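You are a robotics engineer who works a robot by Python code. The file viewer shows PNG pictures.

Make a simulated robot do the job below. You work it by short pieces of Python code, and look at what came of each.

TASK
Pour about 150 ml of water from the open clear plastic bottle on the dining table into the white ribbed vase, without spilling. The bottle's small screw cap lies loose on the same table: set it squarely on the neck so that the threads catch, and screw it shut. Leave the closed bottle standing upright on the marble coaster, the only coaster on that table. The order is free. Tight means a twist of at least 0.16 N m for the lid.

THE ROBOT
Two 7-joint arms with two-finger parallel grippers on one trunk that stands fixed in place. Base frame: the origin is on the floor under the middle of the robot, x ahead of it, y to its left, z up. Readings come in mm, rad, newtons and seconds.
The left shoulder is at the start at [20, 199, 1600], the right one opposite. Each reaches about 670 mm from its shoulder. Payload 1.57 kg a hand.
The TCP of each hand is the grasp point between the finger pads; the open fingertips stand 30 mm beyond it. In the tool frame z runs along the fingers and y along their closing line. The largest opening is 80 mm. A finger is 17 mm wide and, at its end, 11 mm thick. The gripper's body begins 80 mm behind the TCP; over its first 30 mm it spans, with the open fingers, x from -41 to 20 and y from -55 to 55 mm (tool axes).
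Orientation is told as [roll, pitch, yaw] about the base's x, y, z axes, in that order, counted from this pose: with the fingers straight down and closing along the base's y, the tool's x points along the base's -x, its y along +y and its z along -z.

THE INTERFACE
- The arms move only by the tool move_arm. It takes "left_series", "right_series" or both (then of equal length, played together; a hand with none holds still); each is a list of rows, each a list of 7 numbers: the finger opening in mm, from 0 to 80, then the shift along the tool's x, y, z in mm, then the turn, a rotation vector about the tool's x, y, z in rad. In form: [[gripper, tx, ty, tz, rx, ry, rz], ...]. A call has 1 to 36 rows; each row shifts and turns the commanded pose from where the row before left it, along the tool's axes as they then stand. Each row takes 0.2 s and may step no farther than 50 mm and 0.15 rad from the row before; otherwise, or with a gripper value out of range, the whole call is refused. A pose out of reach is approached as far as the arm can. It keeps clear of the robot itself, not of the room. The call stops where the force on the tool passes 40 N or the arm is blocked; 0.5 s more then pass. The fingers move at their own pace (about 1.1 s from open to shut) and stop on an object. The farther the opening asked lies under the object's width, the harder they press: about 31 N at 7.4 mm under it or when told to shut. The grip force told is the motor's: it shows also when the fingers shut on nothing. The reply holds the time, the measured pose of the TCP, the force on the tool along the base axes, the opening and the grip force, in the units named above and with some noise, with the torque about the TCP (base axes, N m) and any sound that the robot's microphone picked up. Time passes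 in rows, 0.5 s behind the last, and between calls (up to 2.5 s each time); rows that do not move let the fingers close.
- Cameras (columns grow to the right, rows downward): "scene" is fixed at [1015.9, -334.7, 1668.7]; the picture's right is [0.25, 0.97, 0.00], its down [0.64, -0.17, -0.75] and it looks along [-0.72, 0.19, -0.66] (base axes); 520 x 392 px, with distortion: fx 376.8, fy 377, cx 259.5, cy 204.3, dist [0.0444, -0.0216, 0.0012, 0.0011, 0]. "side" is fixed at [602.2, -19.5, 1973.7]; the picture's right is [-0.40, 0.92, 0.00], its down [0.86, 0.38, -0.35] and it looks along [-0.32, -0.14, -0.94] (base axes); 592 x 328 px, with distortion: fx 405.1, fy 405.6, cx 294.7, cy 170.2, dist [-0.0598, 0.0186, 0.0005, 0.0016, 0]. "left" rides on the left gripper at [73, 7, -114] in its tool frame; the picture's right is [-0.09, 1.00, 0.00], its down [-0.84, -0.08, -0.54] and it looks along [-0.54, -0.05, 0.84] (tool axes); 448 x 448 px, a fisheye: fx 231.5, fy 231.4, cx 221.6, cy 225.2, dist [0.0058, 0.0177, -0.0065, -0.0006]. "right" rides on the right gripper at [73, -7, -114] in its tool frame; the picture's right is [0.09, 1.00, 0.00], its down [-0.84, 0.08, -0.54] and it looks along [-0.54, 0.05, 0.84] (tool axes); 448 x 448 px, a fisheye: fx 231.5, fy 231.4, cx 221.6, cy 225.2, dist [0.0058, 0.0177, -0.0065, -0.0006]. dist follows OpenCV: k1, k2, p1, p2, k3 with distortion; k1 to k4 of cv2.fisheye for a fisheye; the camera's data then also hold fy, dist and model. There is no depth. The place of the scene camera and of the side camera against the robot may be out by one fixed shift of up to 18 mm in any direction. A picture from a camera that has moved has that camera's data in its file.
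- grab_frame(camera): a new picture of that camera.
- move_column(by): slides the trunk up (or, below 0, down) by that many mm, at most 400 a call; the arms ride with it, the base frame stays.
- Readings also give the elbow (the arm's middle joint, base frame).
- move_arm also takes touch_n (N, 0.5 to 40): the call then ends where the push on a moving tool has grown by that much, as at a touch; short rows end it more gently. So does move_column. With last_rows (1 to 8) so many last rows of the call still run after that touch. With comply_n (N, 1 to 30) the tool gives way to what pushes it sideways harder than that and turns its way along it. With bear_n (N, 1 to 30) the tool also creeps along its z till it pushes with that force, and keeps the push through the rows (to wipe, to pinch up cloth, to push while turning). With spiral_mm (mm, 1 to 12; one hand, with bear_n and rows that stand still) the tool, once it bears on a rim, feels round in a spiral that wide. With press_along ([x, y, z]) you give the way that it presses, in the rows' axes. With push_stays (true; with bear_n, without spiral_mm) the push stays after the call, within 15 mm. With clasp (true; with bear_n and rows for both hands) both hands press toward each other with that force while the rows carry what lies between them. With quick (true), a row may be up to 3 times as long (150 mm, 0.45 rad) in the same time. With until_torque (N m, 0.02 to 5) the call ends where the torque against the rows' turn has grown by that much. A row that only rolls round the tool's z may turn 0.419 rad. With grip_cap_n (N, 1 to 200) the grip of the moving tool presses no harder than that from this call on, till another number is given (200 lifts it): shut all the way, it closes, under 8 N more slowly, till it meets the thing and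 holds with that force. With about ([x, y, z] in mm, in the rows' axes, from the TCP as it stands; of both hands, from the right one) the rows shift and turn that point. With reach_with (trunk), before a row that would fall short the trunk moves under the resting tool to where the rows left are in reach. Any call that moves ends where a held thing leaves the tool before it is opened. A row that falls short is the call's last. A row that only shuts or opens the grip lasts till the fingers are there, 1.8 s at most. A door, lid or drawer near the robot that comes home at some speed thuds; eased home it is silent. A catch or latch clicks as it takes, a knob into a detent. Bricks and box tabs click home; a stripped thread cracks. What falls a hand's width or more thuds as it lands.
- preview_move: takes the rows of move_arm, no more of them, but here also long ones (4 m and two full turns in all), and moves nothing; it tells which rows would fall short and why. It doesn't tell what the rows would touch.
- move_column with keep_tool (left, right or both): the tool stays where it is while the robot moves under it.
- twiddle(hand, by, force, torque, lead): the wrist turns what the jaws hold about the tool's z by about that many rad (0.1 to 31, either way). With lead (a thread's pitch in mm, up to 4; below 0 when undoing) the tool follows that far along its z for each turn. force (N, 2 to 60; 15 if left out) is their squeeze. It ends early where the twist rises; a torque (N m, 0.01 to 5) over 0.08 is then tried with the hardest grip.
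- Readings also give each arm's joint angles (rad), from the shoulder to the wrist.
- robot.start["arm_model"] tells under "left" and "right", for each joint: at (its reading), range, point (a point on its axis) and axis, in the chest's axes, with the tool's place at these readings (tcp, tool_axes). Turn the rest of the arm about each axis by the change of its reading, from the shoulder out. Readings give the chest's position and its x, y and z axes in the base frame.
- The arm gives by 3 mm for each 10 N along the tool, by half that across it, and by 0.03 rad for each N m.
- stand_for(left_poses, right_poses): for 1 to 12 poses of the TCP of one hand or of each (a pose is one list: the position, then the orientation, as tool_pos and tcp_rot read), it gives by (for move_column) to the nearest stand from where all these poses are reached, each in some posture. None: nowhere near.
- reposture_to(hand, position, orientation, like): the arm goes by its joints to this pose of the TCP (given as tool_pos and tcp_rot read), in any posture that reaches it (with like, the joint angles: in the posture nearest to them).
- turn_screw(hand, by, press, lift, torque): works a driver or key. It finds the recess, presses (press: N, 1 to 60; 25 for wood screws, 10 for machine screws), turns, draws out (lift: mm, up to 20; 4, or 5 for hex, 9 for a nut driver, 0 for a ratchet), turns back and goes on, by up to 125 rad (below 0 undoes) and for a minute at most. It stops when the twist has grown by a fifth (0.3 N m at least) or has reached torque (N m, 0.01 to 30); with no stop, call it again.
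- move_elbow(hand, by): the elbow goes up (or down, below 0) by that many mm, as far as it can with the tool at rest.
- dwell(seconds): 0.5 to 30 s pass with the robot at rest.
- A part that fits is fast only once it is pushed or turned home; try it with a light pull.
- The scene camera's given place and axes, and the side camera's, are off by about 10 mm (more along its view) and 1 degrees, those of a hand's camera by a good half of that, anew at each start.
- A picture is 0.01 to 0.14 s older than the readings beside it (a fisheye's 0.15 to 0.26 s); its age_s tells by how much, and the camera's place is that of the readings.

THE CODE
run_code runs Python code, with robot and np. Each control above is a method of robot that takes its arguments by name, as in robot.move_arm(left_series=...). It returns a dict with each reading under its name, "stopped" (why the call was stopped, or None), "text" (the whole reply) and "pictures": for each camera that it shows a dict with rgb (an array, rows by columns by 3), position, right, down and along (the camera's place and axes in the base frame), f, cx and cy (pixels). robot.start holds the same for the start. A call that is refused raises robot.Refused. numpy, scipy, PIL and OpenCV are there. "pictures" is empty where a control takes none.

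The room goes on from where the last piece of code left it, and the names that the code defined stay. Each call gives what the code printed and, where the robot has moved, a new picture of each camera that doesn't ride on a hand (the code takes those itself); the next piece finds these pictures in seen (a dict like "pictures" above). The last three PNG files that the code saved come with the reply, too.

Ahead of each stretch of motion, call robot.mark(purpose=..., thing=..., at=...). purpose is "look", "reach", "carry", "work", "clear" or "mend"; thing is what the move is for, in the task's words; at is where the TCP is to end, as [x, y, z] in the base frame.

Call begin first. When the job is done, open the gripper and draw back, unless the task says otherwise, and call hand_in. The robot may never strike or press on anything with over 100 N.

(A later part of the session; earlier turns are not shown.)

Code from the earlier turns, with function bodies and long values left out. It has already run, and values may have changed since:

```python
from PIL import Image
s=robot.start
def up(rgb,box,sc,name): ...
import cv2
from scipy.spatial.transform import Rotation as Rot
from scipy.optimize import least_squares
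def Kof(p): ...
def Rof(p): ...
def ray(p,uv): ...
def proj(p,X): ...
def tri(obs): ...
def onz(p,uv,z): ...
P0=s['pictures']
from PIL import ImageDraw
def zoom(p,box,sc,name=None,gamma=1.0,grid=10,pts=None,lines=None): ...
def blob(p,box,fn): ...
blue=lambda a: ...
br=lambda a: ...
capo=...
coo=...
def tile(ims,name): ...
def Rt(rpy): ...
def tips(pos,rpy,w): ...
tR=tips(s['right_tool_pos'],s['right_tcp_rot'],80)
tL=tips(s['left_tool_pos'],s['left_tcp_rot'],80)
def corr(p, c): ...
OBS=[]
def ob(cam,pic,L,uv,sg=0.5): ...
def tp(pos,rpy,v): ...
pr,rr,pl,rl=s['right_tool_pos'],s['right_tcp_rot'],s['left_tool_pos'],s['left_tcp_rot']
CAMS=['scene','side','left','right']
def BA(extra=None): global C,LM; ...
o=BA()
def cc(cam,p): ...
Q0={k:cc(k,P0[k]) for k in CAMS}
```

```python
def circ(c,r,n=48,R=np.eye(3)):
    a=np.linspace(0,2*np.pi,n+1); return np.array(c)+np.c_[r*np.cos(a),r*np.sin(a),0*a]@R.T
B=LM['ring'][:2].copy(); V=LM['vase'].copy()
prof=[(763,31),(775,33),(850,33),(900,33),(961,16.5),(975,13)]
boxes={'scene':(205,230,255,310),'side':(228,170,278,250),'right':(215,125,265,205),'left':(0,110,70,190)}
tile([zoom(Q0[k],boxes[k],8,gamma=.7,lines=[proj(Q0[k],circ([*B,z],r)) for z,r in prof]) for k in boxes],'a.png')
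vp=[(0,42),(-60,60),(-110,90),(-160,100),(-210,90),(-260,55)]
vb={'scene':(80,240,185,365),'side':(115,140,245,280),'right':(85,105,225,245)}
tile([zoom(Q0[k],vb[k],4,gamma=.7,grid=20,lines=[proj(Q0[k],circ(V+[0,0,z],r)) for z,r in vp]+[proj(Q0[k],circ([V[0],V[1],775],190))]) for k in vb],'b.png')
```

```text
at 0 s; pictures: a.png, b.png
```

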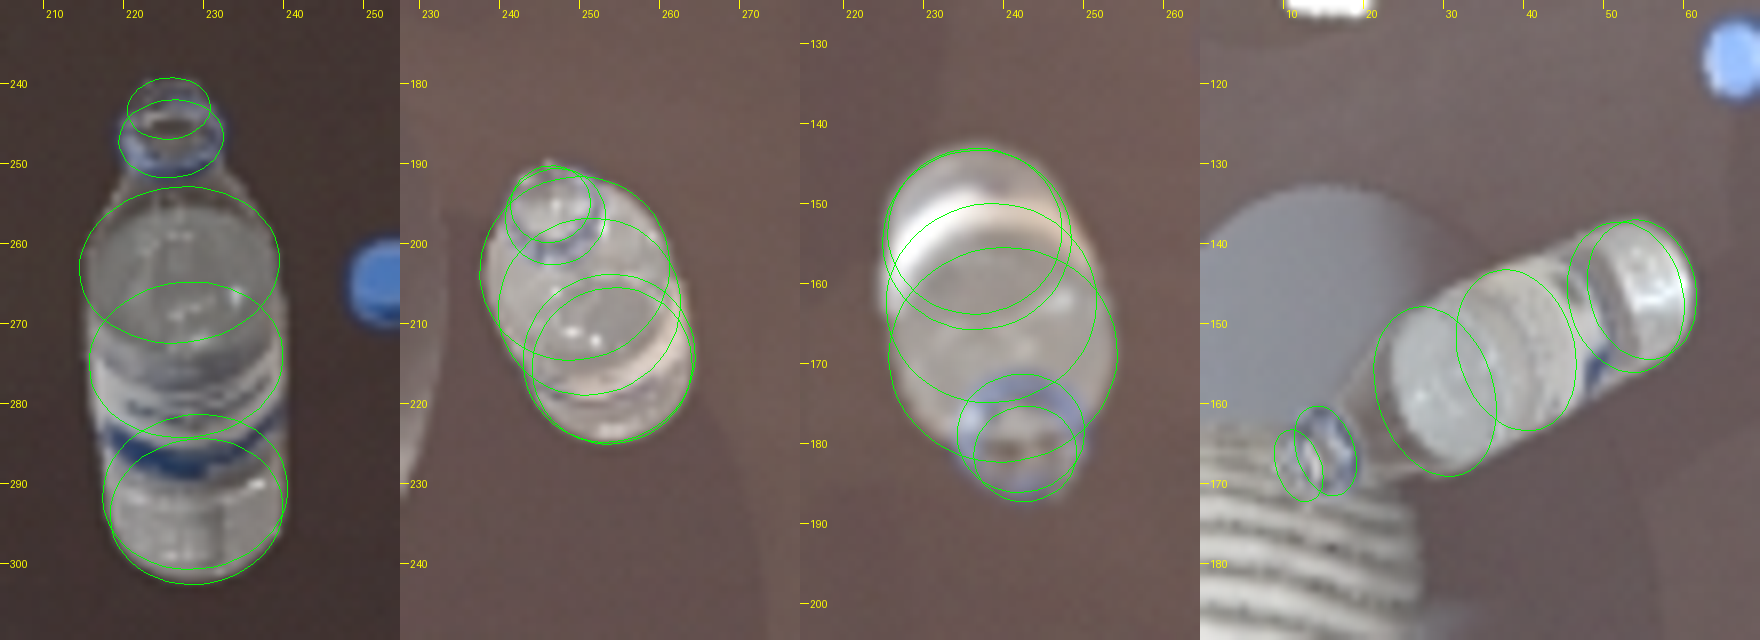

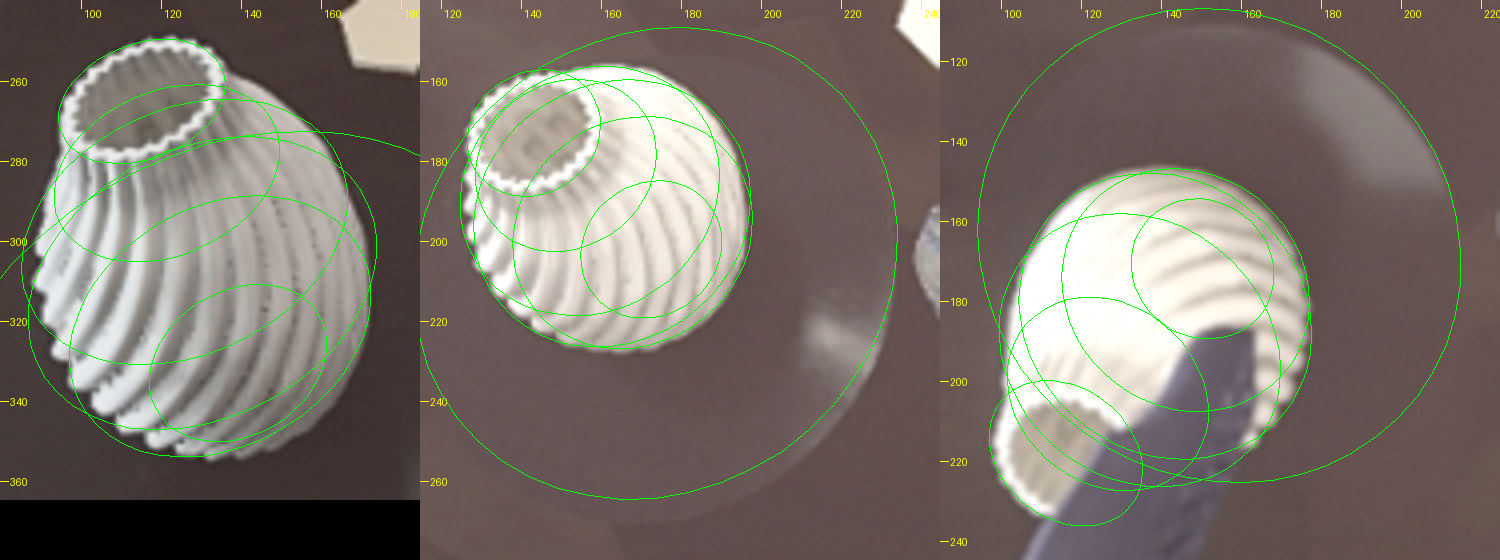

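```python
zoom(Q0['scene'],(90,0,400,60),4,'a.png',gamma=.7,grid=20)
zoom(Q0['side'],(250,0,592,130),4,'b.png',gamma=.7,grid=20)
print(tri([(Q0['scene'],(308,12)),(Q0['side'],(405,53))]))
for uv in [(130,30),(260,65),(330,100),(380,145),(420,205),(445,260)]: print('table',onz(Q0['side'],uv,761).round())
for a,b in [((166,178),(300,47)),((266,163),(405,85)),((120,187),(246,38)),((418,222),(490,260))]: print('chair',tri([(Q0['scene'],a),(Q0['side'],b)]))
for z in(1300,1400,1500,1600): print(z,[onz(Q0['side'],uv,z).round() for uv in[(265,1),(510,86),(558,32),(565,5)]])
AM=s['arm_model']
def fk(h,q,cz=0,full=False):
    m=AM[h]; R=np.eye(3); t=np.zeros(3); pts=[]; axs=[]
    for i in range(7):
        a=np.array(m['axis'][i]);a=a/np.linalg.norm(a);p=np.array(m['point'][i])
        pts.append(R@p+t); axs.append(R@a)
        Ri=Rot.from_rotvec(a*(q[i]-m['at'][i])).as_matrix()
        t=t+R@(p-Ri@p); R=R@Ri
    P=R@np.array(m['tcp'])+t+[0,0,cz]; Rr=R@np.array(m['tool_axes']).T
    if full: return P,Rr,np.array(pts)+[0,0,cz],np.array(axs)
    return P,Rr
for h in AM: 
    P,R_,pts,ax=fk(h,np.zeros(7),0,True); print(h,P.round(),R_.round(2),pts.round(),ax.round(2))
```

```text
(array([ 165.25742466,  -22.83757025, 1441.0391847 ]), [array([-1. , -0.5]), array([0.9, 1.2])])
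table [  -75. -1009.   761.]
table [-129. -487.  761.]
table [ -98. -203.  761.]
table [ -8.  12. 761.]
table [135. 197. 761.]
table [267. 319. 761.]
chair (array([-311.15072234, -411.25578185,  689.67051404]), [array([0.6, 0.3]), array([-0.4, -0.5])])
chair (array([-293.22052776,   18.48175169,  714.73679824]), [array([-0.5, -0.2]), array([0.4, 0.6])])
chair (array([-223.14158998, -589.33781915,  745.95971202]), [array([-1.1, -0.5]), array([0.8, 0.9])])
chair (array([201.42263165, 459.20495263, 724.99367574]), [array([-0.1, -0. ]), array([0.1, 0.1])])
1300 [array([  42., -345., 1300.]), array([  36.,  191., 1300.]), array([-142.,  257., 1300.]), array([-223.,  258., 1300.])]
1400 [array([ 125., -298., 1400.]), array([ 119.,  160., 1400.]), array([ -32.,  216., 1400.]), array([-102.,  217., 1400.])]
1500 [array([ 207., -250., 1500.]), array([ 203.,  128., 1500.]), array([  77.,  175., 1500.]), array([  20.,  176., 1500.])]
1600 [array([ 290., -203., 1600.]), array([ 286.,   97., 1600.]), array([ 187.,  134., 1600.]), array([ 141.,  135., 1600.])]
left [  20.  199. -670.] [[-1. -0.  0.]
 [-0.  1. -0.]
 [-0. -0. -1.]] [[  20.  138.    0.]
 [  20.  199.    0.]
 [  20.  199.  -72.]
 [  46.  199. -239.]
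 [  20.  199. -310.]
 [  20.  199. -460.]
 [  20.  199. -515.]] [[ 0. -1.  0.]
 [ 1.  0.  0.]
 [-0. -0.  1.]
 [ 0. -1. -0.]
 [-0. -0.  1.]
 [-0. -1.  0.]
 [-0.  0.  1.]]
right [  20. -199. -670.] [[-1.  0.  0.]
 [ 0.  1.  0.]
 [-0.  0. -1.]] [[  20. -138.    0.]
 [  20. -199.    0.]
 [  20. -199.  -72.]
 [  46. -199. -239.]
 [  20. -199. -310.]
 [  20. -199. -460.]
 [  20. -199. -515.]] [[ 0. -1.  0.]
 [-1.  0. -0.]
 [-0.  0. -1.]
 [-0. -1. -0.]
 [ 0.  0. -1.]
 [-0. -1. -0.]
 [ 0.  0. -1.]]
at 0 s; pictures: a.png, b.png
```

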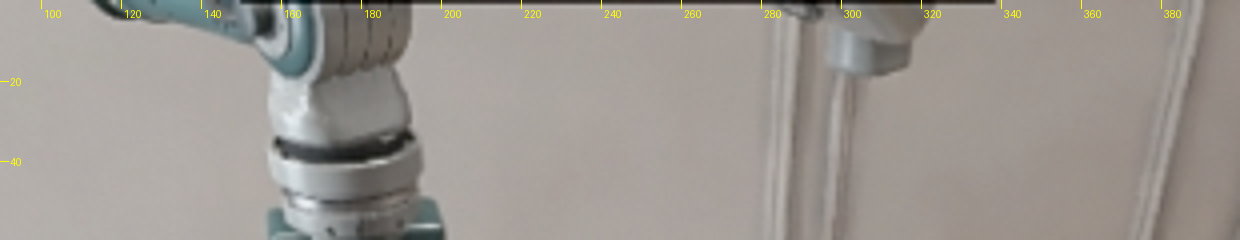

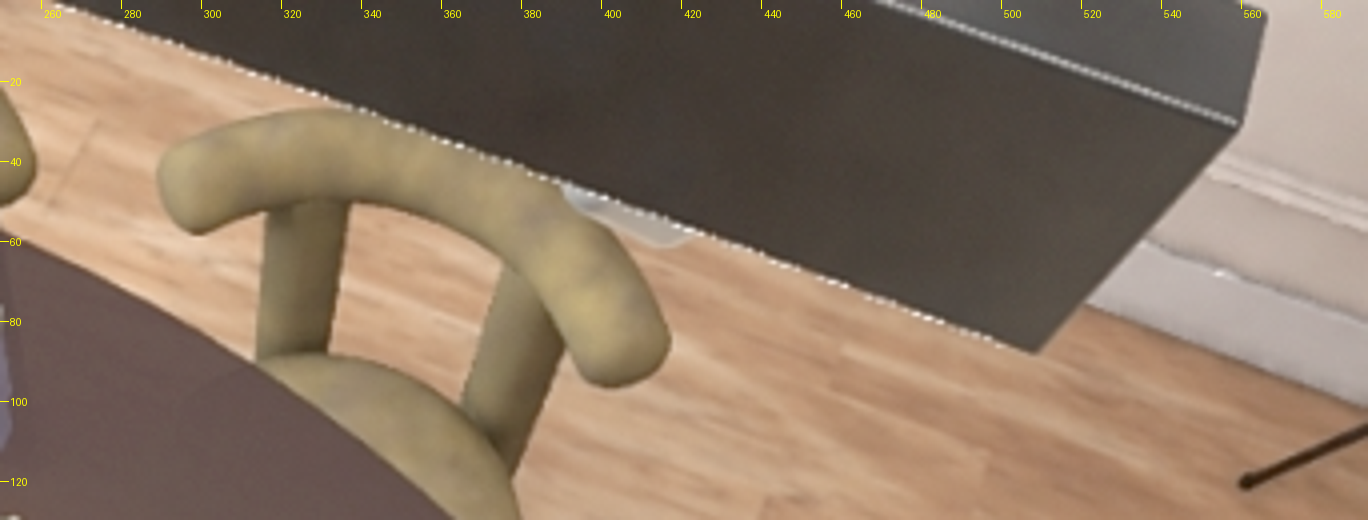

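```python
print(tri([(Q0['scene'],(338,0.8)),(Q0['side'],(509,87.5))]))
for z in (1450,1500,1550,1600,1650): print(z,onz(Q0['scene'],(148,0.8),z).round(),onz(Q0['scene'],(338,0.8),z).round())
print(P0['scene']['rgb'][:3,140:345:10,0])
for X in [(0,0,1600),(0,0,1400),(0,0,1350),(0,0,1300),(20,199,1600),(20,-199,1600),s['right_elbow'],s['left_elbow']]:
    print(X,proj(Q0['scene'],X).round(),proj(Q0['side'],X).round())
print([m for m in dir(robot) if not m.startswith('_')])
print(s['text'])
```

```text
(array([ 137.22081431,  107.31835553, 1443.20644598]), [array([18.8,  2.8]), array([-20.2, -19.1])])
1450 [  50. -358. 1450.] [ 132.   62. 1450.]
1500 [ 264. -355. 1500.] [ 327.  -27. 1500.]
1550 [ 477. -352. 1550.] [ 523. -116. 1550.]
1600 [ 690. -348. 1600.] [ 718. -205. 1600.]
1650 [ 903. -345. 1650.] [ 913. -294. 1650.]
[[ 84  26  35  15  14  10  33  33  33  33  33  33  33  32  27  13  18  15
   15  30 132]
 [ 80 110 162  93  77  70 148 148 145 146 146 144 143 141 129  81  96  85
   83 132 132]
 [ 76 103 163  83  73  70 145 144 146 144 145 142 142 139 138 113  83  86
   81 131 132]]
(0, 0, 1600) [300. -88.] [486. -98.]
(0, 0, 1400) [293.  10.] [440.   5.]
(0, 0, 1350) [292.  31.] [431.  23.]
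(0, 0, 1300) [290.  50.] [424.  40.]
(20, 199, 1600) [385. -89.] [629. -44.]
(20, -199, 1600) [212. -87.] [ 348. -129.]
[77.5, -412.9, 1510.1] [115. -27.] [212. -87.]
[185.7, 357.4, 1527.9] [481. -41.] [694. 128.]
['Refused', 'start']
t: 0.0
left_tool_pos: [397.6, 296.2, 1317.9]
left_tcp_rot: [-0.001, -0.002, 0.001]
left_wrist_force: [0.1, -0.4, -0.3]
left_wrist_torque: [0.02, -0.02, 0.0]
left_width: 79.9
left_grip_force: 0.1
left_joint angles: [1.091, 0.829, -1.079, 1.319, 1.232, -1.609, 0.405]
left_elbow: [185.7, 357.4, 1527.9]
right_tool_pos: [277.5, -316.9, 1294.4]
right_tcp_rot: [-0.002, 0.0, 0.002]
right_wrist_force: [0.5, 1.0, -0.3]
right_wrist_torque: [0.0, -0.02, 0.02]
right_width: 80.2
right_grip_force: 0.1
right_joint angles: [0.365, 1.171, -0.532, 1.963, 1.175, -1.592, 0.562]
right_elbow: [77.5, -412.9, 1510.1]
trunk travel left (down, up): [-975.0, 265.0]
chest position: [-0.1, 0.9, 1599.9]
chest axes: [[1.0, 0.0004, 0.0], [-0.0004, 1.0, 0.0], [0.0, 0.0, 1.0]]
at 0 s; pictures: none, as the robot has not moved
```

```python
def side_R(yaw,pitch,camup=False):
    y,p=np.radians([yaw,pitch]); h=np.array([np.cos(y),np.sin(y),0]); up_=np.array([0,0,1.])
    z=np.cos(p)*h-np.sin(p)*up_; x=-(np.sin(p)*h+np.cos(p)*up_)
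    if camup: x=-x
    return np.c_[x,np.cross(z,x),z]
def down_R(yaw): return Rt([0,0,np.radians(yaw)])
def rpy(R): return Rot.from_matrix(R@np.diag([-1,1,-1.])).as_euler('xyz')
def ik(h,P,R,cz,q0,w=0.02):
    rg=np.array(AM[h]['range']); q0=np.clip(q0,rg[:,0]+.01,rg[:,1]-.01)
    def f(q):
        p,r=fk(h,q,cz); mid=(q-rg.mean(1))/(np.ptp(rg,axis=1)/2)
        return np.r_[(p-P)/10,Rot.from_matrix(r@R.T).as_rotvec()*30,w*(q-q0),0.05*mid**3]
    o=least_squares(f,q0,bounds=(rg[:,0],rg[:,1]),max_nfev=100)
    p,r,pts,_=fk(h,o.x,cz,True)
    return o.x,np.linalg.norm(p-P),np.minimum(o.x-rg[:,0],rg[:,1]-o.x).min(),pts[3]
def tiltR(yaw,pitch,th):
    y=np.radians(yaw); return Rot.from_rotvec(np.radians(th)*np.array([np.cos(y),np.sin(y),0])).as_matrix()@side_R(yaw,pitch)
S=np.array([400,-60.])
keysR=[('pre',[300,-264,880],side_R(0,25)),('grasp',[376,-264,846],side_R(0,25)),('t30',[420,-340,980],tiltR(0,25,30)),('t60',[445,-382,1030],tiltR(0,25,60)),('t90',[445,-371,1085],tiltR(0,25,90)),('t30',[420,-340,980],tiltR(0,25,30)),('S',[*S,846],side_R(20,25)),('Sback',[325,-90,890],side_R(20,40)),('cap',[295,-175,792],down_R(0)),('neck',[*S,996],down_R(0)),('coaster',[164,-386,1003],down_R(0))]
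keysL=[('pre',[335,0,890],side_R(-42,25)),('S',[*S,846],side_R(-42,25))]
for cz in(1200,1250,1300):
    print('chest',cz)
    for h,keys in(('right',keysR),('left',keysL)):
        q=np.array(AM[h]['at'])
        for n,P,R in keys:
            q,e,m,el=ik(h,np.array(P,float),R,cz,q); print(' ',h,n,q.round(2),'err %.1f margin %.2f'%(e,m),el.round())
r=robot.stand_for(right_poses=[list(map(float,P))+rpy(R).tolist() for n,P,R in keysR],left_poses=[list(map(float,P))+rpy(R).tolist() for n,P,R in keysL]); print(r['text'])
```

```text
chest 1200
  right pre [-0.23  1.22 -0.88  2.2  -0.89 -0.95  1.92] err 0.0 margin 0.32 [  13. -417. 1098.]
  right grasp [-0.    0.97 -0.83  1.85 -0.75 -0.69  1.75] err 0.0 margin 0.67 [  37. -385. 1048.]
  right t30 [-0.29  1.35 -0.14  1.88 -0.06 -0.12  1.89] err 0.0 margin 0.64 [  29. -432. 1140.]
  right t60 [ 0.16  1.43 -0.53  1.5   0.22  0.4   2.2 ] err 0.0 margin 0.80 [  50. -434. 1157.]
  right t90 [ 0.3   1.48 -0.69  1.52  0.62  0.57  2.36] err 0.0 margin 0.64 [  51. -436. 1170.]
  right t30 [-0.31  1.33 -0.11  1.88  0.11 -0.12  1.7 ] err 0.0 margin 0.64 [  27. -431. 1136.]
  right S [ 0.13  0.43 -0.85  1.71 -0.5  -0.58  1.01] err 0.0 margin 0.80 [  67. -280.  978.]
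  right Sback [ 0.12  0.69 -0.89  2.29 -0.09 -1.12  0.82] err 0.0 margin 0.23 [  60. -335. 1005.]
  right cap [ 0.6   0.69 -1.09  1.72  0.84 -1.47  0.89] err 0.0 margin 0.54 [ 143. -332. 1042.]
  right neck [ 1.54  0.24 -1.49  1.24  1.51 -1.63  1.  ] err 0.0 margin 0.38 [ 258. -231. 1194.]
  right coaster [ 1.23  2.02 -1.28  2.3   1.67 -1.46  0.3 ] err 0.0 margin 0.21 [ -54. -425. 1234.]
  left pre [ 0.09  0.53 -0.87  2.02  0.02 -0.56  0.42] err 0.0 margin 0.50 [ 56. 302. 986.]
  left S [ 0.35  0.22 -0.98  1.44 -0.01 -0.37  0.46] err 0.0 margin 0.62 [115. 231. 981.]
chest 1250
  right pre [-0.19  1.07 -0.94  1.95 -1.05 -0.87  2.02] err 0.0 margin 0.57 [   9. -398. 1115.]
  right grasp [-0.02  0.8  -0.81  1.57 -1.01 -0.57  1.93] err 0.0 margin 0.94 [  35. -357. 1069.]
  right t30 [-0.16  1.17 -0.3   1.72 -0.29 -0.04  1.95] err 0.0 margin 0.79 [  29. -416. 1148.]
  right t60 [ 0.19  1.27 -0.58  1.35  0.16  0.46  2.13] err 0.0 margin 0.87 [  57. -423. 1171.]
  right t90 [ 0.33  1.35 -0.79  1.38  0.59  0.65  2.29] err 0.0 margin 0.71 [  61. -428. 1189.]
  right t30 [-0.17  1.16 -0.28  1.72  0.06 -0.04  1.59] err 0.0 margin 0.79 [  28. -415. 1145.]
  right S [ 0.08  0.3  -0.76  1.44 -0.76 -0.36  1.16] err 0.0 margin 0.70 [  58. -251. 1018.]
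  right Sback [ 0.06  0.65 -0.92  2.08 -0.21 -0.93  0.88] err 0.0 margin 0.43 [  48. -327. 1048.]
  right cap [ 0.47  0.57 -0.99  1.51  0.71 -1.37  0.76] err 0.0 margin 0.64 [ 129. -309. 1066.]
  right neck [ 1.37  0.23 -1.42  1.22  1.35 -1.6   0.97] err 0.0 margin 0.41 [ 255. -228. 1206.]
  right coaster [ 1.11  1.98 -1.42  2.29  1.52 -1.24  0.33] err 0.0 margin 0.23 [ -42. -429. 1285.]
  left pre [-0.01  0.41 -0.77  1.78  0.12 -0.35  0.18] err 0.0 margin 0.73 [  36.  278. 1023.]
  left S [ 0.3   0.1  -0.89  1.13  0.09 -0.13  0.23] err 0.0 margin 0.50 [ 107.  202. 1026.]
chest 1300
  right pre [-0.15  0.9  -0.98  1.66 -1.23 -0.8   2.19] err 0.0 margin 0.81 [  10. -373. 1135.]
  right grasp [ 0.07  0.65 -0.9   1.23 -1.37 -0.54  2.3 ] err 0.0 margin 0.70 [  50. -328. 1099.]
  right t30 [-0.11  0.95 -0.29  1.51 -0.6   0.09  2.06] err 0.0 margin 0.94 [  29. -389. 1153.]
  right t60 [ 0.19  1.06 -0.5   1.13 -0.06  0.57  2.16] err 0.0 margin 0.84 [  67. -401. 1178.]
  right t90 [ 0.31  1.17 -0.76  1.18  0.46  0.75  2.31] err 0.0 margin 0.70 [  71. -412. 1201.]
  right t30 [-0.08  0.99 -0.37  1.51 -0.01  0.08  1.52] err 0.0 margin 1.00 [  33. -394. 1160.]
  right S [ 0.01 -0.04 -0.29  1.06 -0.61  0.06  0.55] err 0.0 margin 0.36 [  48. -182. 1062.]
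  right Sback [-0.18  0.39 -0.62  1.85 -0.2  -0.66  0.53] err 0.0 margin 0.67 [   0. -276. 1073.]
  right cap [ 0.33  0.37 -0.76  1.23  0.52 -1.27  0.54] err 0.0 margin 0.74 [ 113. -268. 1089.]
  right neck [ 1.17  0.18 -1.29  1.14  1.13 -1.59  0.9 ] err 0.0 margin 0.42 [ 244. -218. 1214.]
  right coaster [ 0.88  1.89 -1.46  2.22  1.39 -1.01  0.4 ] err 0.0 margin 0.29 [ -16. -434. 1334.]
  left pre [-0.02  0.32 -0.75  1.5   0.34 -0.14 -0.12] err 0.0 margin 0.72 [  36.  257. 1067.]
  left S [ 0.43 -0.05 -1.05  0.59  0.42  0.23  0.03] err 0.0 margin 0.35 [ 132.  164. 1090.]
by: -400.0
at 0 s; pictures: scene, side
```

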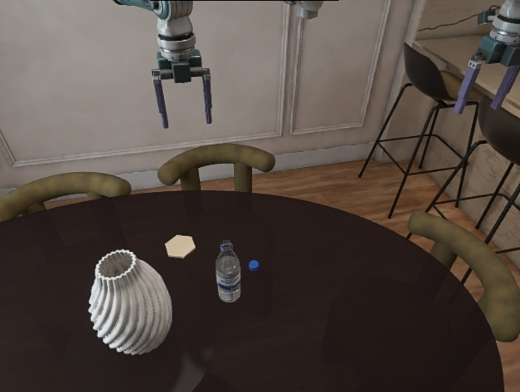

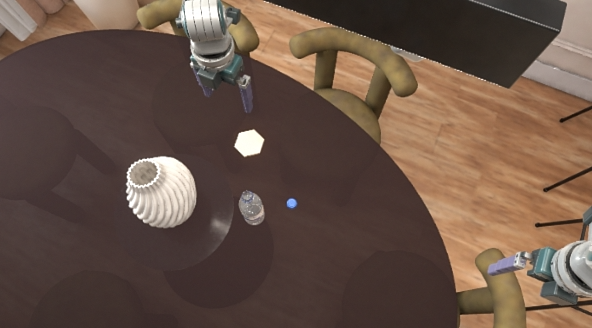

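```python
LOG=[]
def show(r,keys=None):
    LOG.append(r); global last; last=r
    print(r['text'])
def pic(cam):
    r=robot.grab_frame(camera=cam); p=r['pictures'][cam]; p['reading']={k:v for k,v in r.items() if k not in('pictures',)}; return p
robot.mark(purpose='reach',thing='plastic bottle',at=[376,-264,846])
r=robot.move_column(by=-220); show(r)
P1={k:pic(k) for k in CAMS}
zoom(P1['right'],(0,0,448,448),2,'a.png',grid=50,gamma=.8)
print(P1['right']['reading'])
```

```text
t: 3.3
left_tool_pos: [397.0, 295.0, 1098.6]
left_tcp_rot: [-0.001, -0.002, 0.001]
left_wrist_force: [0.5, -0.9, -1.0]
left_wrist_torque: [-0.02, 0.03, 0.0]
left_width: 79.9
left_grip_force: 0.1
left_joint angles: [1.086, 0.827, -1.077, 1.316, 1.229, -1.604, 0.403]
left_elbow: [182.7, 359.0, 1308.3]
right_tool_pos: [278.2, -317.1, 1074.0]
right_tcp_rot: [-0.004, 0.0, 0.002]
right_wrist_force: [-0.1, 0.7, -0.2]
right_wrist_torque: [0.0, 0.02, 0.01]
right_width: 80.2
right_grip_force: 0.0
right_joint angles: [0.358, 1.168, -0.532, 1.958, 1.168, -1.585, 0.56]
right_elbow: [79.1, -414.2, 1290.1]
trunk travel left (down, up): [-755.0, 485.0]
chest position: [1.3, -0.0, 1382.4]
chest axes: [[1.0, 0.0, 0.0], [0.0, 1.0, 0.0], [0.0, 0.0, 1.0]]
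{'stopped': None, 'text': 'taken', 'taken': ''}
at 3 s; pictures: scene, side, a.png
```

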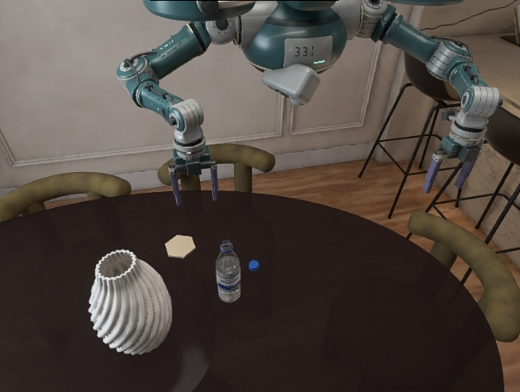

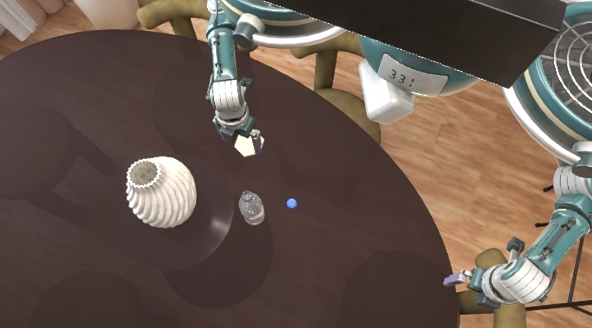

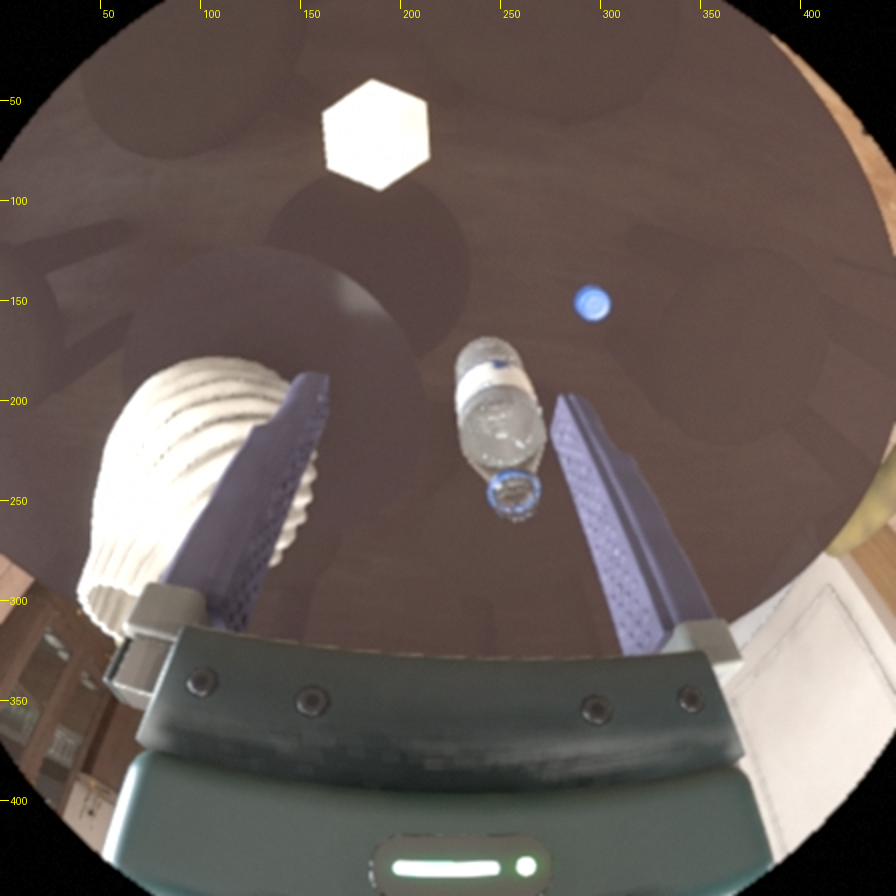

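```python
p=P1['right']; q=cc('right',p)
c1=blob(p,(280,135,312,167),blue); c2=blob(p,(155,33,222,100),br); print(c1,c2,proj(q,LM['cap']),proj(q,LM['coaster']),proj(q,LM['ring']))
tile([zoom(q,(220,162,285,267),8,gamma=.8),zoom(q,(220,162,285,267),8,gamma=.8,lines=[proj(q,circ([*B,z],r)) for z,r in prof]),zoom(q,(278,133,314,169),14)],'a.png')
zoom(cc('left',P1['left']),(0,0,448,448),2,'b.png',grid=50,gamma=.8)
```

```text
(array([295.22804021, 150.82889159]), np.float64(201.11151079136692)) (array([187.66276973,  66.9400967 ]), np.float64(2195.2462686567164)) [295.49373499 151.25980105] [187.24036536  66.69100399] [255.90544401 245.12804789]
at 3 s; pictures: a.png, b.png
```

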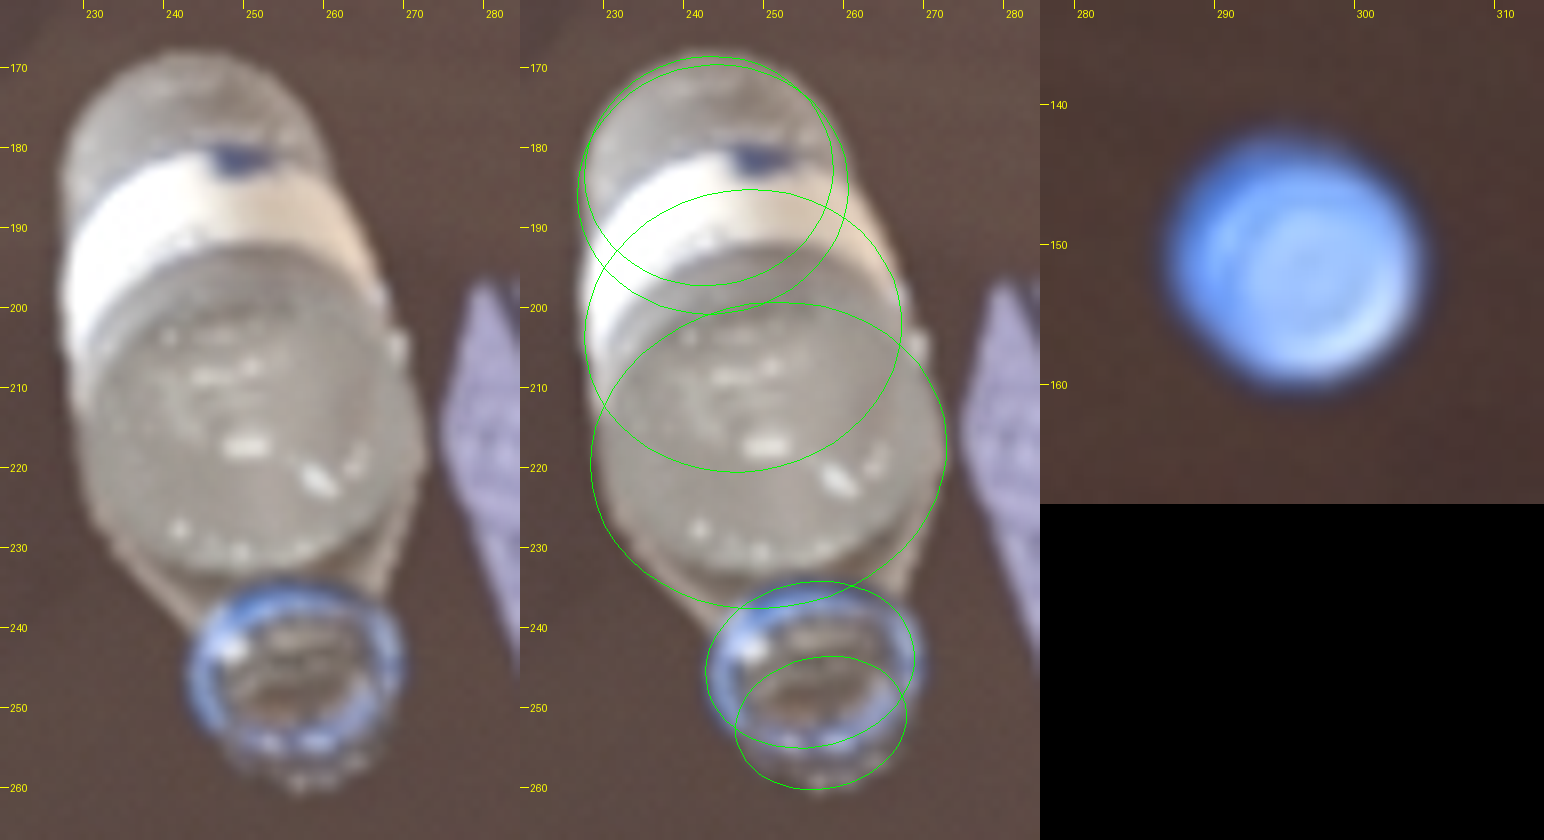

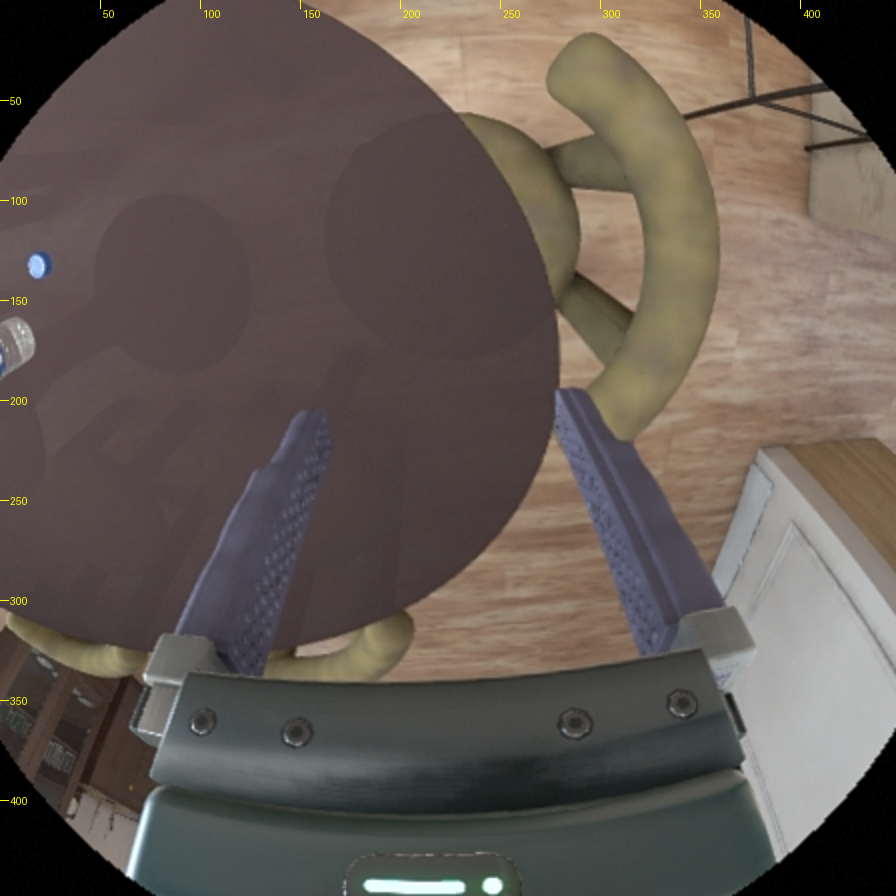

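```python
ob('right',P1['right'],'cap',c1[0],.4); ob('right',P1['right'],'coaster',c2[0],.4); ob('right',P1['right'],'ring',(256.4,245.0),.5)
ob('left',P1['left'],'cap',blob(P1['left'],(8,120,32,146),blue)[0],.5)
o=BA(); B=LM['ring'][:2].copy(); V=LM['vase'].copy()
from scipy.interpolate import CubicSpline, PchipInterpolator
from scipy.spatial.transform import RotationSpline, Slerp
def pose(h,r=None):
    r=r or last; return np.array(r[h+'_tool_pos'],float),Rt(r[h+'_tcp_rot'])
def rows_from(P0_,R0_,poses,g):
    rows=[];P,R=P0_,R0_
    gs=np.broadcast_to(g,len(poses))
    for (P2,R2),gg in zip(poses,gs):
        rows.append([float(gg)]+(R.T@(P2-P)).tolist()+Rot.from_matrix(R.T@R2).as_rotvec().tolist()); P,R=P2,R2
    return rows
def path(keys,vmax=35,wmax=0.11,ease=(1,1),n=None):
    # keys: list of (P,R) incl. start; smooth, eased sampling
    Ps=np.array([k[0] for k in keys],float); Rs=Rot.from_matrix([k[1] for k in keys])
    d=[max(np.linalg.norm(Ps[i+1]-Ps[i])/vmax,(Rs[i].inv()*Rs[i+1]).magnitude()/wmax,1e-3) for i in range(len(keys)-1)]
    t=np.r_[0,np.cumsum(d)]
    fp=PchipInterpolator(t,Ps); 
    rv=np.array([(Rs[0].inv()*r_).as_rotvec() for r_ in Rs]); fr=PchipInterpolator(t,rv)
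    tt=np.linspace(0,t[-1],400); pp=fp(tt); rr_=Rs[0]*Rot.from_rotvec(fr(tt))
    ds=np.maximum(np.linalg.norm(np.diff(pp,axis=0),axis=1)/vmax,(rr_[:-1].inv()*rr_[1:]).magnitude()/wmax)
    ss=np.r_[0,np.cumsum(ds+1e-9)]; L=ss[-1]
    N=n or int(np.ceil(L+ease[0]+ease[1]))
    w=np.ones(N)
    for i in range(N):
        if ease[0]: w[i]=min(w[i],(i+1)/(2*ease[0]+1))
        if ease[1]: w[i]=min(w[i],(N-i)/(2*ease[1]+1))
    u=np.cumsum(w)/w.sum()*L; ti=np.interp(u,ss,tt)
    return [(fp(x),(Rs[0]*Rot.from_rotvec(fr(x))).as_matrix()) for x in ti]
def plan(h,keys,g,**kw):
    P,R=pose(h); ps=path([(P,R)]+[(np.array(a,float),b) for a,b in keys],**kw); return rows_from(P,R,ps,g),ps
def err(h,P,R):
    p,r_=pose(h); print(h,'pos err',(p-P).round(1),'rot err',Rot.from_matrix(r_@R.T).as_rotvec().round(4))
r=robot.move_column(by=-130); show(r)
RG=side_R(0,25); G=np.array([*B,846.])
pre=G-75*RG[:,2]
rows,ps=plan('right',[(pre,RG)],80)
print(len(rows)); pv=robot.preview_move(right_series=rows); print(pv['text'])
```

```text
scene [-7.7 -3.7 -9.4] [ 0.03  0.   -0.96]
side [-5.4 -1.5 -9.7] [-0.02 -0.05 -0.2 ]
left [ 1.7 -2.9  1.3] [0.32 0.31 0.15]
right [-2.  -1.5 -0.9] [-0.14  0.22 -0.08]
cap [ 294.3 -174.2  768.4] +- [1.2 1.1 2.1]
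coaster [ 163.6 -385.1  767.5] +- [1.4 1.3 3.5]
ring [ 375.5 -263.1  960.9] +- [1.  0.8 1.4]
vase [ 444.5 -509.2 1043.4] +- [1.6 1.4 2.4]
cost 7.194722410317521 shift [ 1.6 -5.3  6. ]
t: 5.4
left_tool_pos: [396.7, 295.8, 970.1]
left_tcp_rot: [-0.001, -0.002, 0.001]
left_wrist_force: [-0.5, 0.1, -0.4]
left_wrist_torque: [-0.01, -0.01, 0.0]
left_width: 79.9
left_grip_force: 0.0
left_joint angles: [1.094, 0.831, -1.082, 1.319, 1.236, -1.609, 0.407]
left_elbow: [184.1, 360.7, 1179.3]
right_tool_pos: [278.6, -317.3, 944.9]
right_tcp_rot: [-0.002, 0.0, 0.002]
right_wrist_force: [0.0, -0.5, 0.2]
right_wrist_torque: [0.01, -0.03, 0.01]
right_width: 80.2
right_grip_force: 0.1
right_joint angles: [0.367, 1.175, -0.532, 1.965, 1.18, -1.592, 0.562]
right_elbow: [80.1, -416.3, 1160.2]
trunk travel left (down, up): [-625.0, 615.0]
chest position: [0.1, 0.1, 1250.6]
chest axes: [[1.0, 0.0, 0.0], [0.0, 1.0, 0.0], [0.0, 0.0, 1.0]]
13
every row is in reach
at 5 s; pictures: scene, side
```

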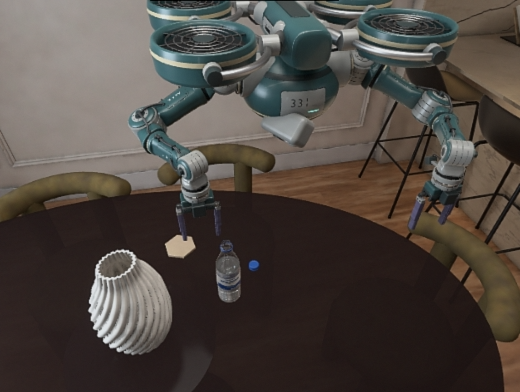

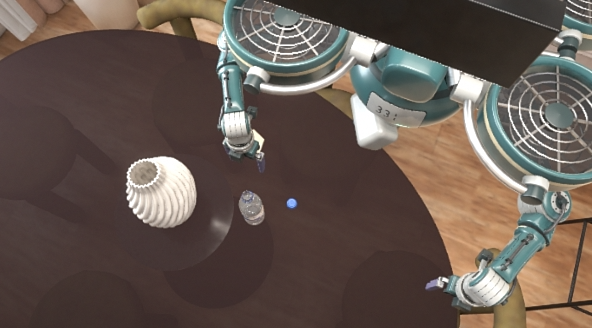

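```python
P2=pic('right')
r=robot.move_arm(right_series=rows); show(r); err('right',pre,RG)
P3=pic('right'); q=cc('right',P3)
tile([zoom(q,(120,0,340,340),3,grid=20,gamma=.8),zoom(q,(120,0,340,340),3,grid=20,gamma=.8,lines=[proj(q,circ([*B,z],r_)) for z,r_ in prof])],'a.png')
zoom(P2,(0,0,448,448),2,'b.png',grid=50,gamma=.8)
```

```text
t: 8.4
left_tool_pos: [396.8, 295.7, 969.8]
left_tcp_rot: [-0.001, -0.002, 0.001]
left_wrist_force: [-0.5, 0.2, 0.0]
left_wrist_torque: [0.0, 0.0, -0.03]
left_width: 79.9
left_grip_force: 0.0
left_joint angles: [1.094, 0.829, -1.082, 1.319, 1.234, -1.607, 0.407]
left_elbow: [184.1, 360.7, 1179.3]
right_tool_pos: [307.4, -262.2, 876.8]
right_tcp_rot: [0.003, -1.129, -0.003]
right_wrist_force: [0.7, -0.3, -0.1]
right_wrist_torque: [0.01, 0.0, 0.01]
right_width: 80.2
right_grip_force: 0.1
right_joint angles: [-0.56, 0.67, -0.281, 1.922, -0.981, -0.429, 1.576]
right_elbow: [-59.1, -342.7, 1074.7]
right joints allow a turn about the tool's z of: [4.014, -5.061]
trunk travel left (down, up): [-625.0, 615.0]
chest position: [0.1, 0.2, 1250.6]
chest axes: [[1.0, 0.0, 0.0], [0.0, 1.0, 0.0001], [0.0, -0.0001, 1.0]]
right pos err [-0.2  0.9 -0.9] rot err [ 0.0013  0.0055 -0.0003]
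at 8 s; pictures: scene, side, a.png, b.png
```

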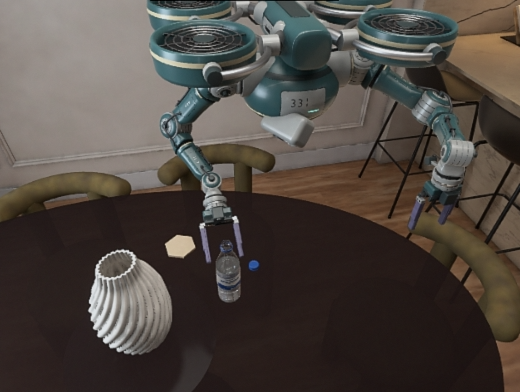

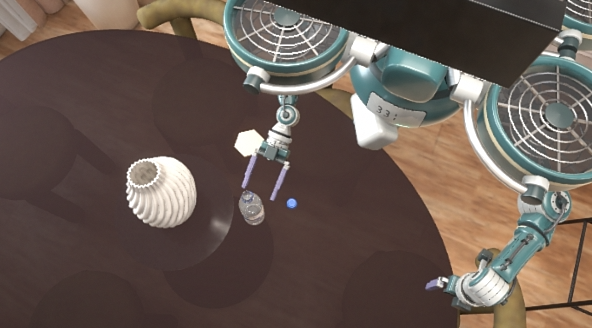

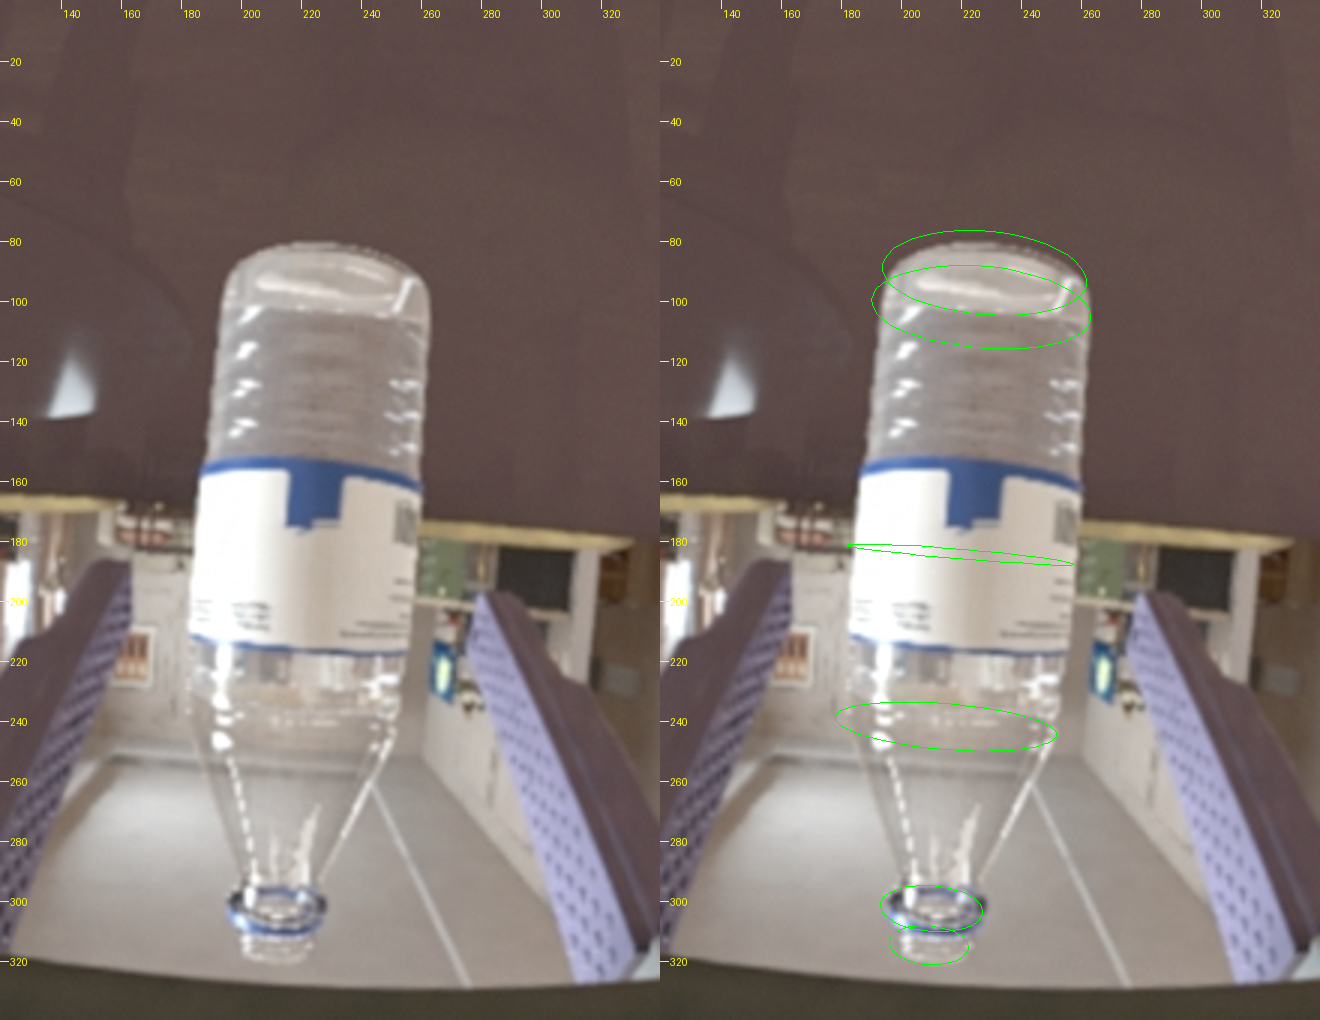

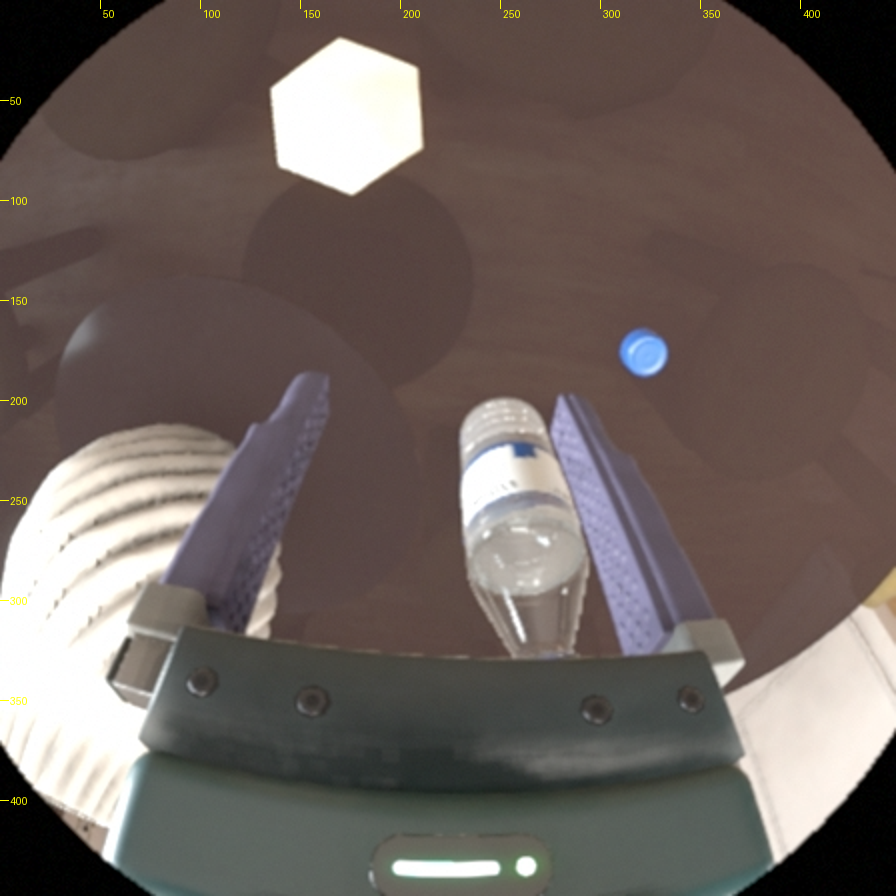

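```python
ob('right',P3,'ring',(211.8,302.9),.6)
c1=blob(P2,(303,158,340,194),blue); c2=blob(P2,(128,12,220,104),br)
ob('right',P2,'cap',c1[0],.6); ob('right',P2,'coaster',c2[0],.6)
o=BA(); B=LM['ring'][:2].copy(); V=LM['vase'].copy()
def avgpic(cam,n=6):
    ps=[pic(cam) for i in range(n)]; p=dict(ps[0]); p['rgb']=np.mean([x['rgb'] for x in ps],0).round().astype(np.uint8)
    for k in('position','right','down','along'): p[k]=np.mean([x[k] for x in ps],0)
    return p
def rect(q,O,ex,ey,xr,yr,sc=5,gamma=1,grid=10):
    xs=np.arange(xr[0],xr[1],1/sc); ys=np.arange(yr[1],yr[0],-1/sc)
    X=np.array(O)+xs[None,:,None]*np.array(ex)+ys[:,None,None]*np.array(ey)
    uv=proj(q,X.reshape(-1,3)).reshape(len(ys),len(xs),2).astype(np.float32)
    im=cv2.remap(q['rgb'],uv[...,0],uv[...,1],cv2.INTER_CUBIC)
    im=Image.fromarray((np.clip((im/255.)**gamma,0,1)*255).astype(np.uint8)); d=ImageDraw.Draw(im)
    for x in range(int(np.ceil(xr[0]/grid))*grid,int(xr[1]),grid):
        u=(x-xr[0])*sc; d.line([(u,0),(u,8)],fill=(255,255,0)); d.line([(u,im.height-8),(u,im.height)],fill=(255,255,0)); d.text((u+2,8),str(x),fill=(255,255,0))
    for y in range(int(np.ceil(yr[0]/grid))*grid,int(yr[1]),grid):
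        v=(yr[1]-y)*sc; d.line([(0,v),(8,v)],fill=(255,255,0)); d.line([(im.width-8,v),(im.width,v)],fill=(255,255,0)); d.text((10,v-5),str(y),fill=(255,255,0))
    return im
P3a=avgpic('right'); q=cc('right',P3a); q2=cc('right',P2)
print(q['position'])
tile([rect(q,[*B,0],[0,-1,0],[0,0,1],(-45,45),(740,995),5,gamma=1.3),rect(q2,[*B,0],[0,-1,0],[0,0,1],(-45,45),(720,975),5),zoom(q2,(303,158,340,194),14)],'a.png')
```

```text
scene [-7.1 -4.4 -9.4] [-0.01 -0.03 -0.95]
side [-4.9 -1.5 -9.5] [-0.01 -0.07 -0.2 ]
left [ 1.7 -2.9  1.3] [0.32 0.31 0.16]
right [-2.  -1.6 -1.4] [-0.16  0.22 -0.04]
cap [ 294.3 -174.4  768. ] +- [0.9 0.8 1.6]
coaster [ 163.5 -385.3  767.5] +- [1.1 1.  2.8]
ring [ 375.3 -262.5  961.5] +- [0.6 0.6 0.9]
vase [ 444.4 -509.1 1043.6] +- [1.5 1.3 2.3]
cost 11.459026675488124 shift [ 1.4 -4.9  6.2]
[ 172.07128313 -269.36479775  858.03293103]
at 8 s; pictures: a.png
```

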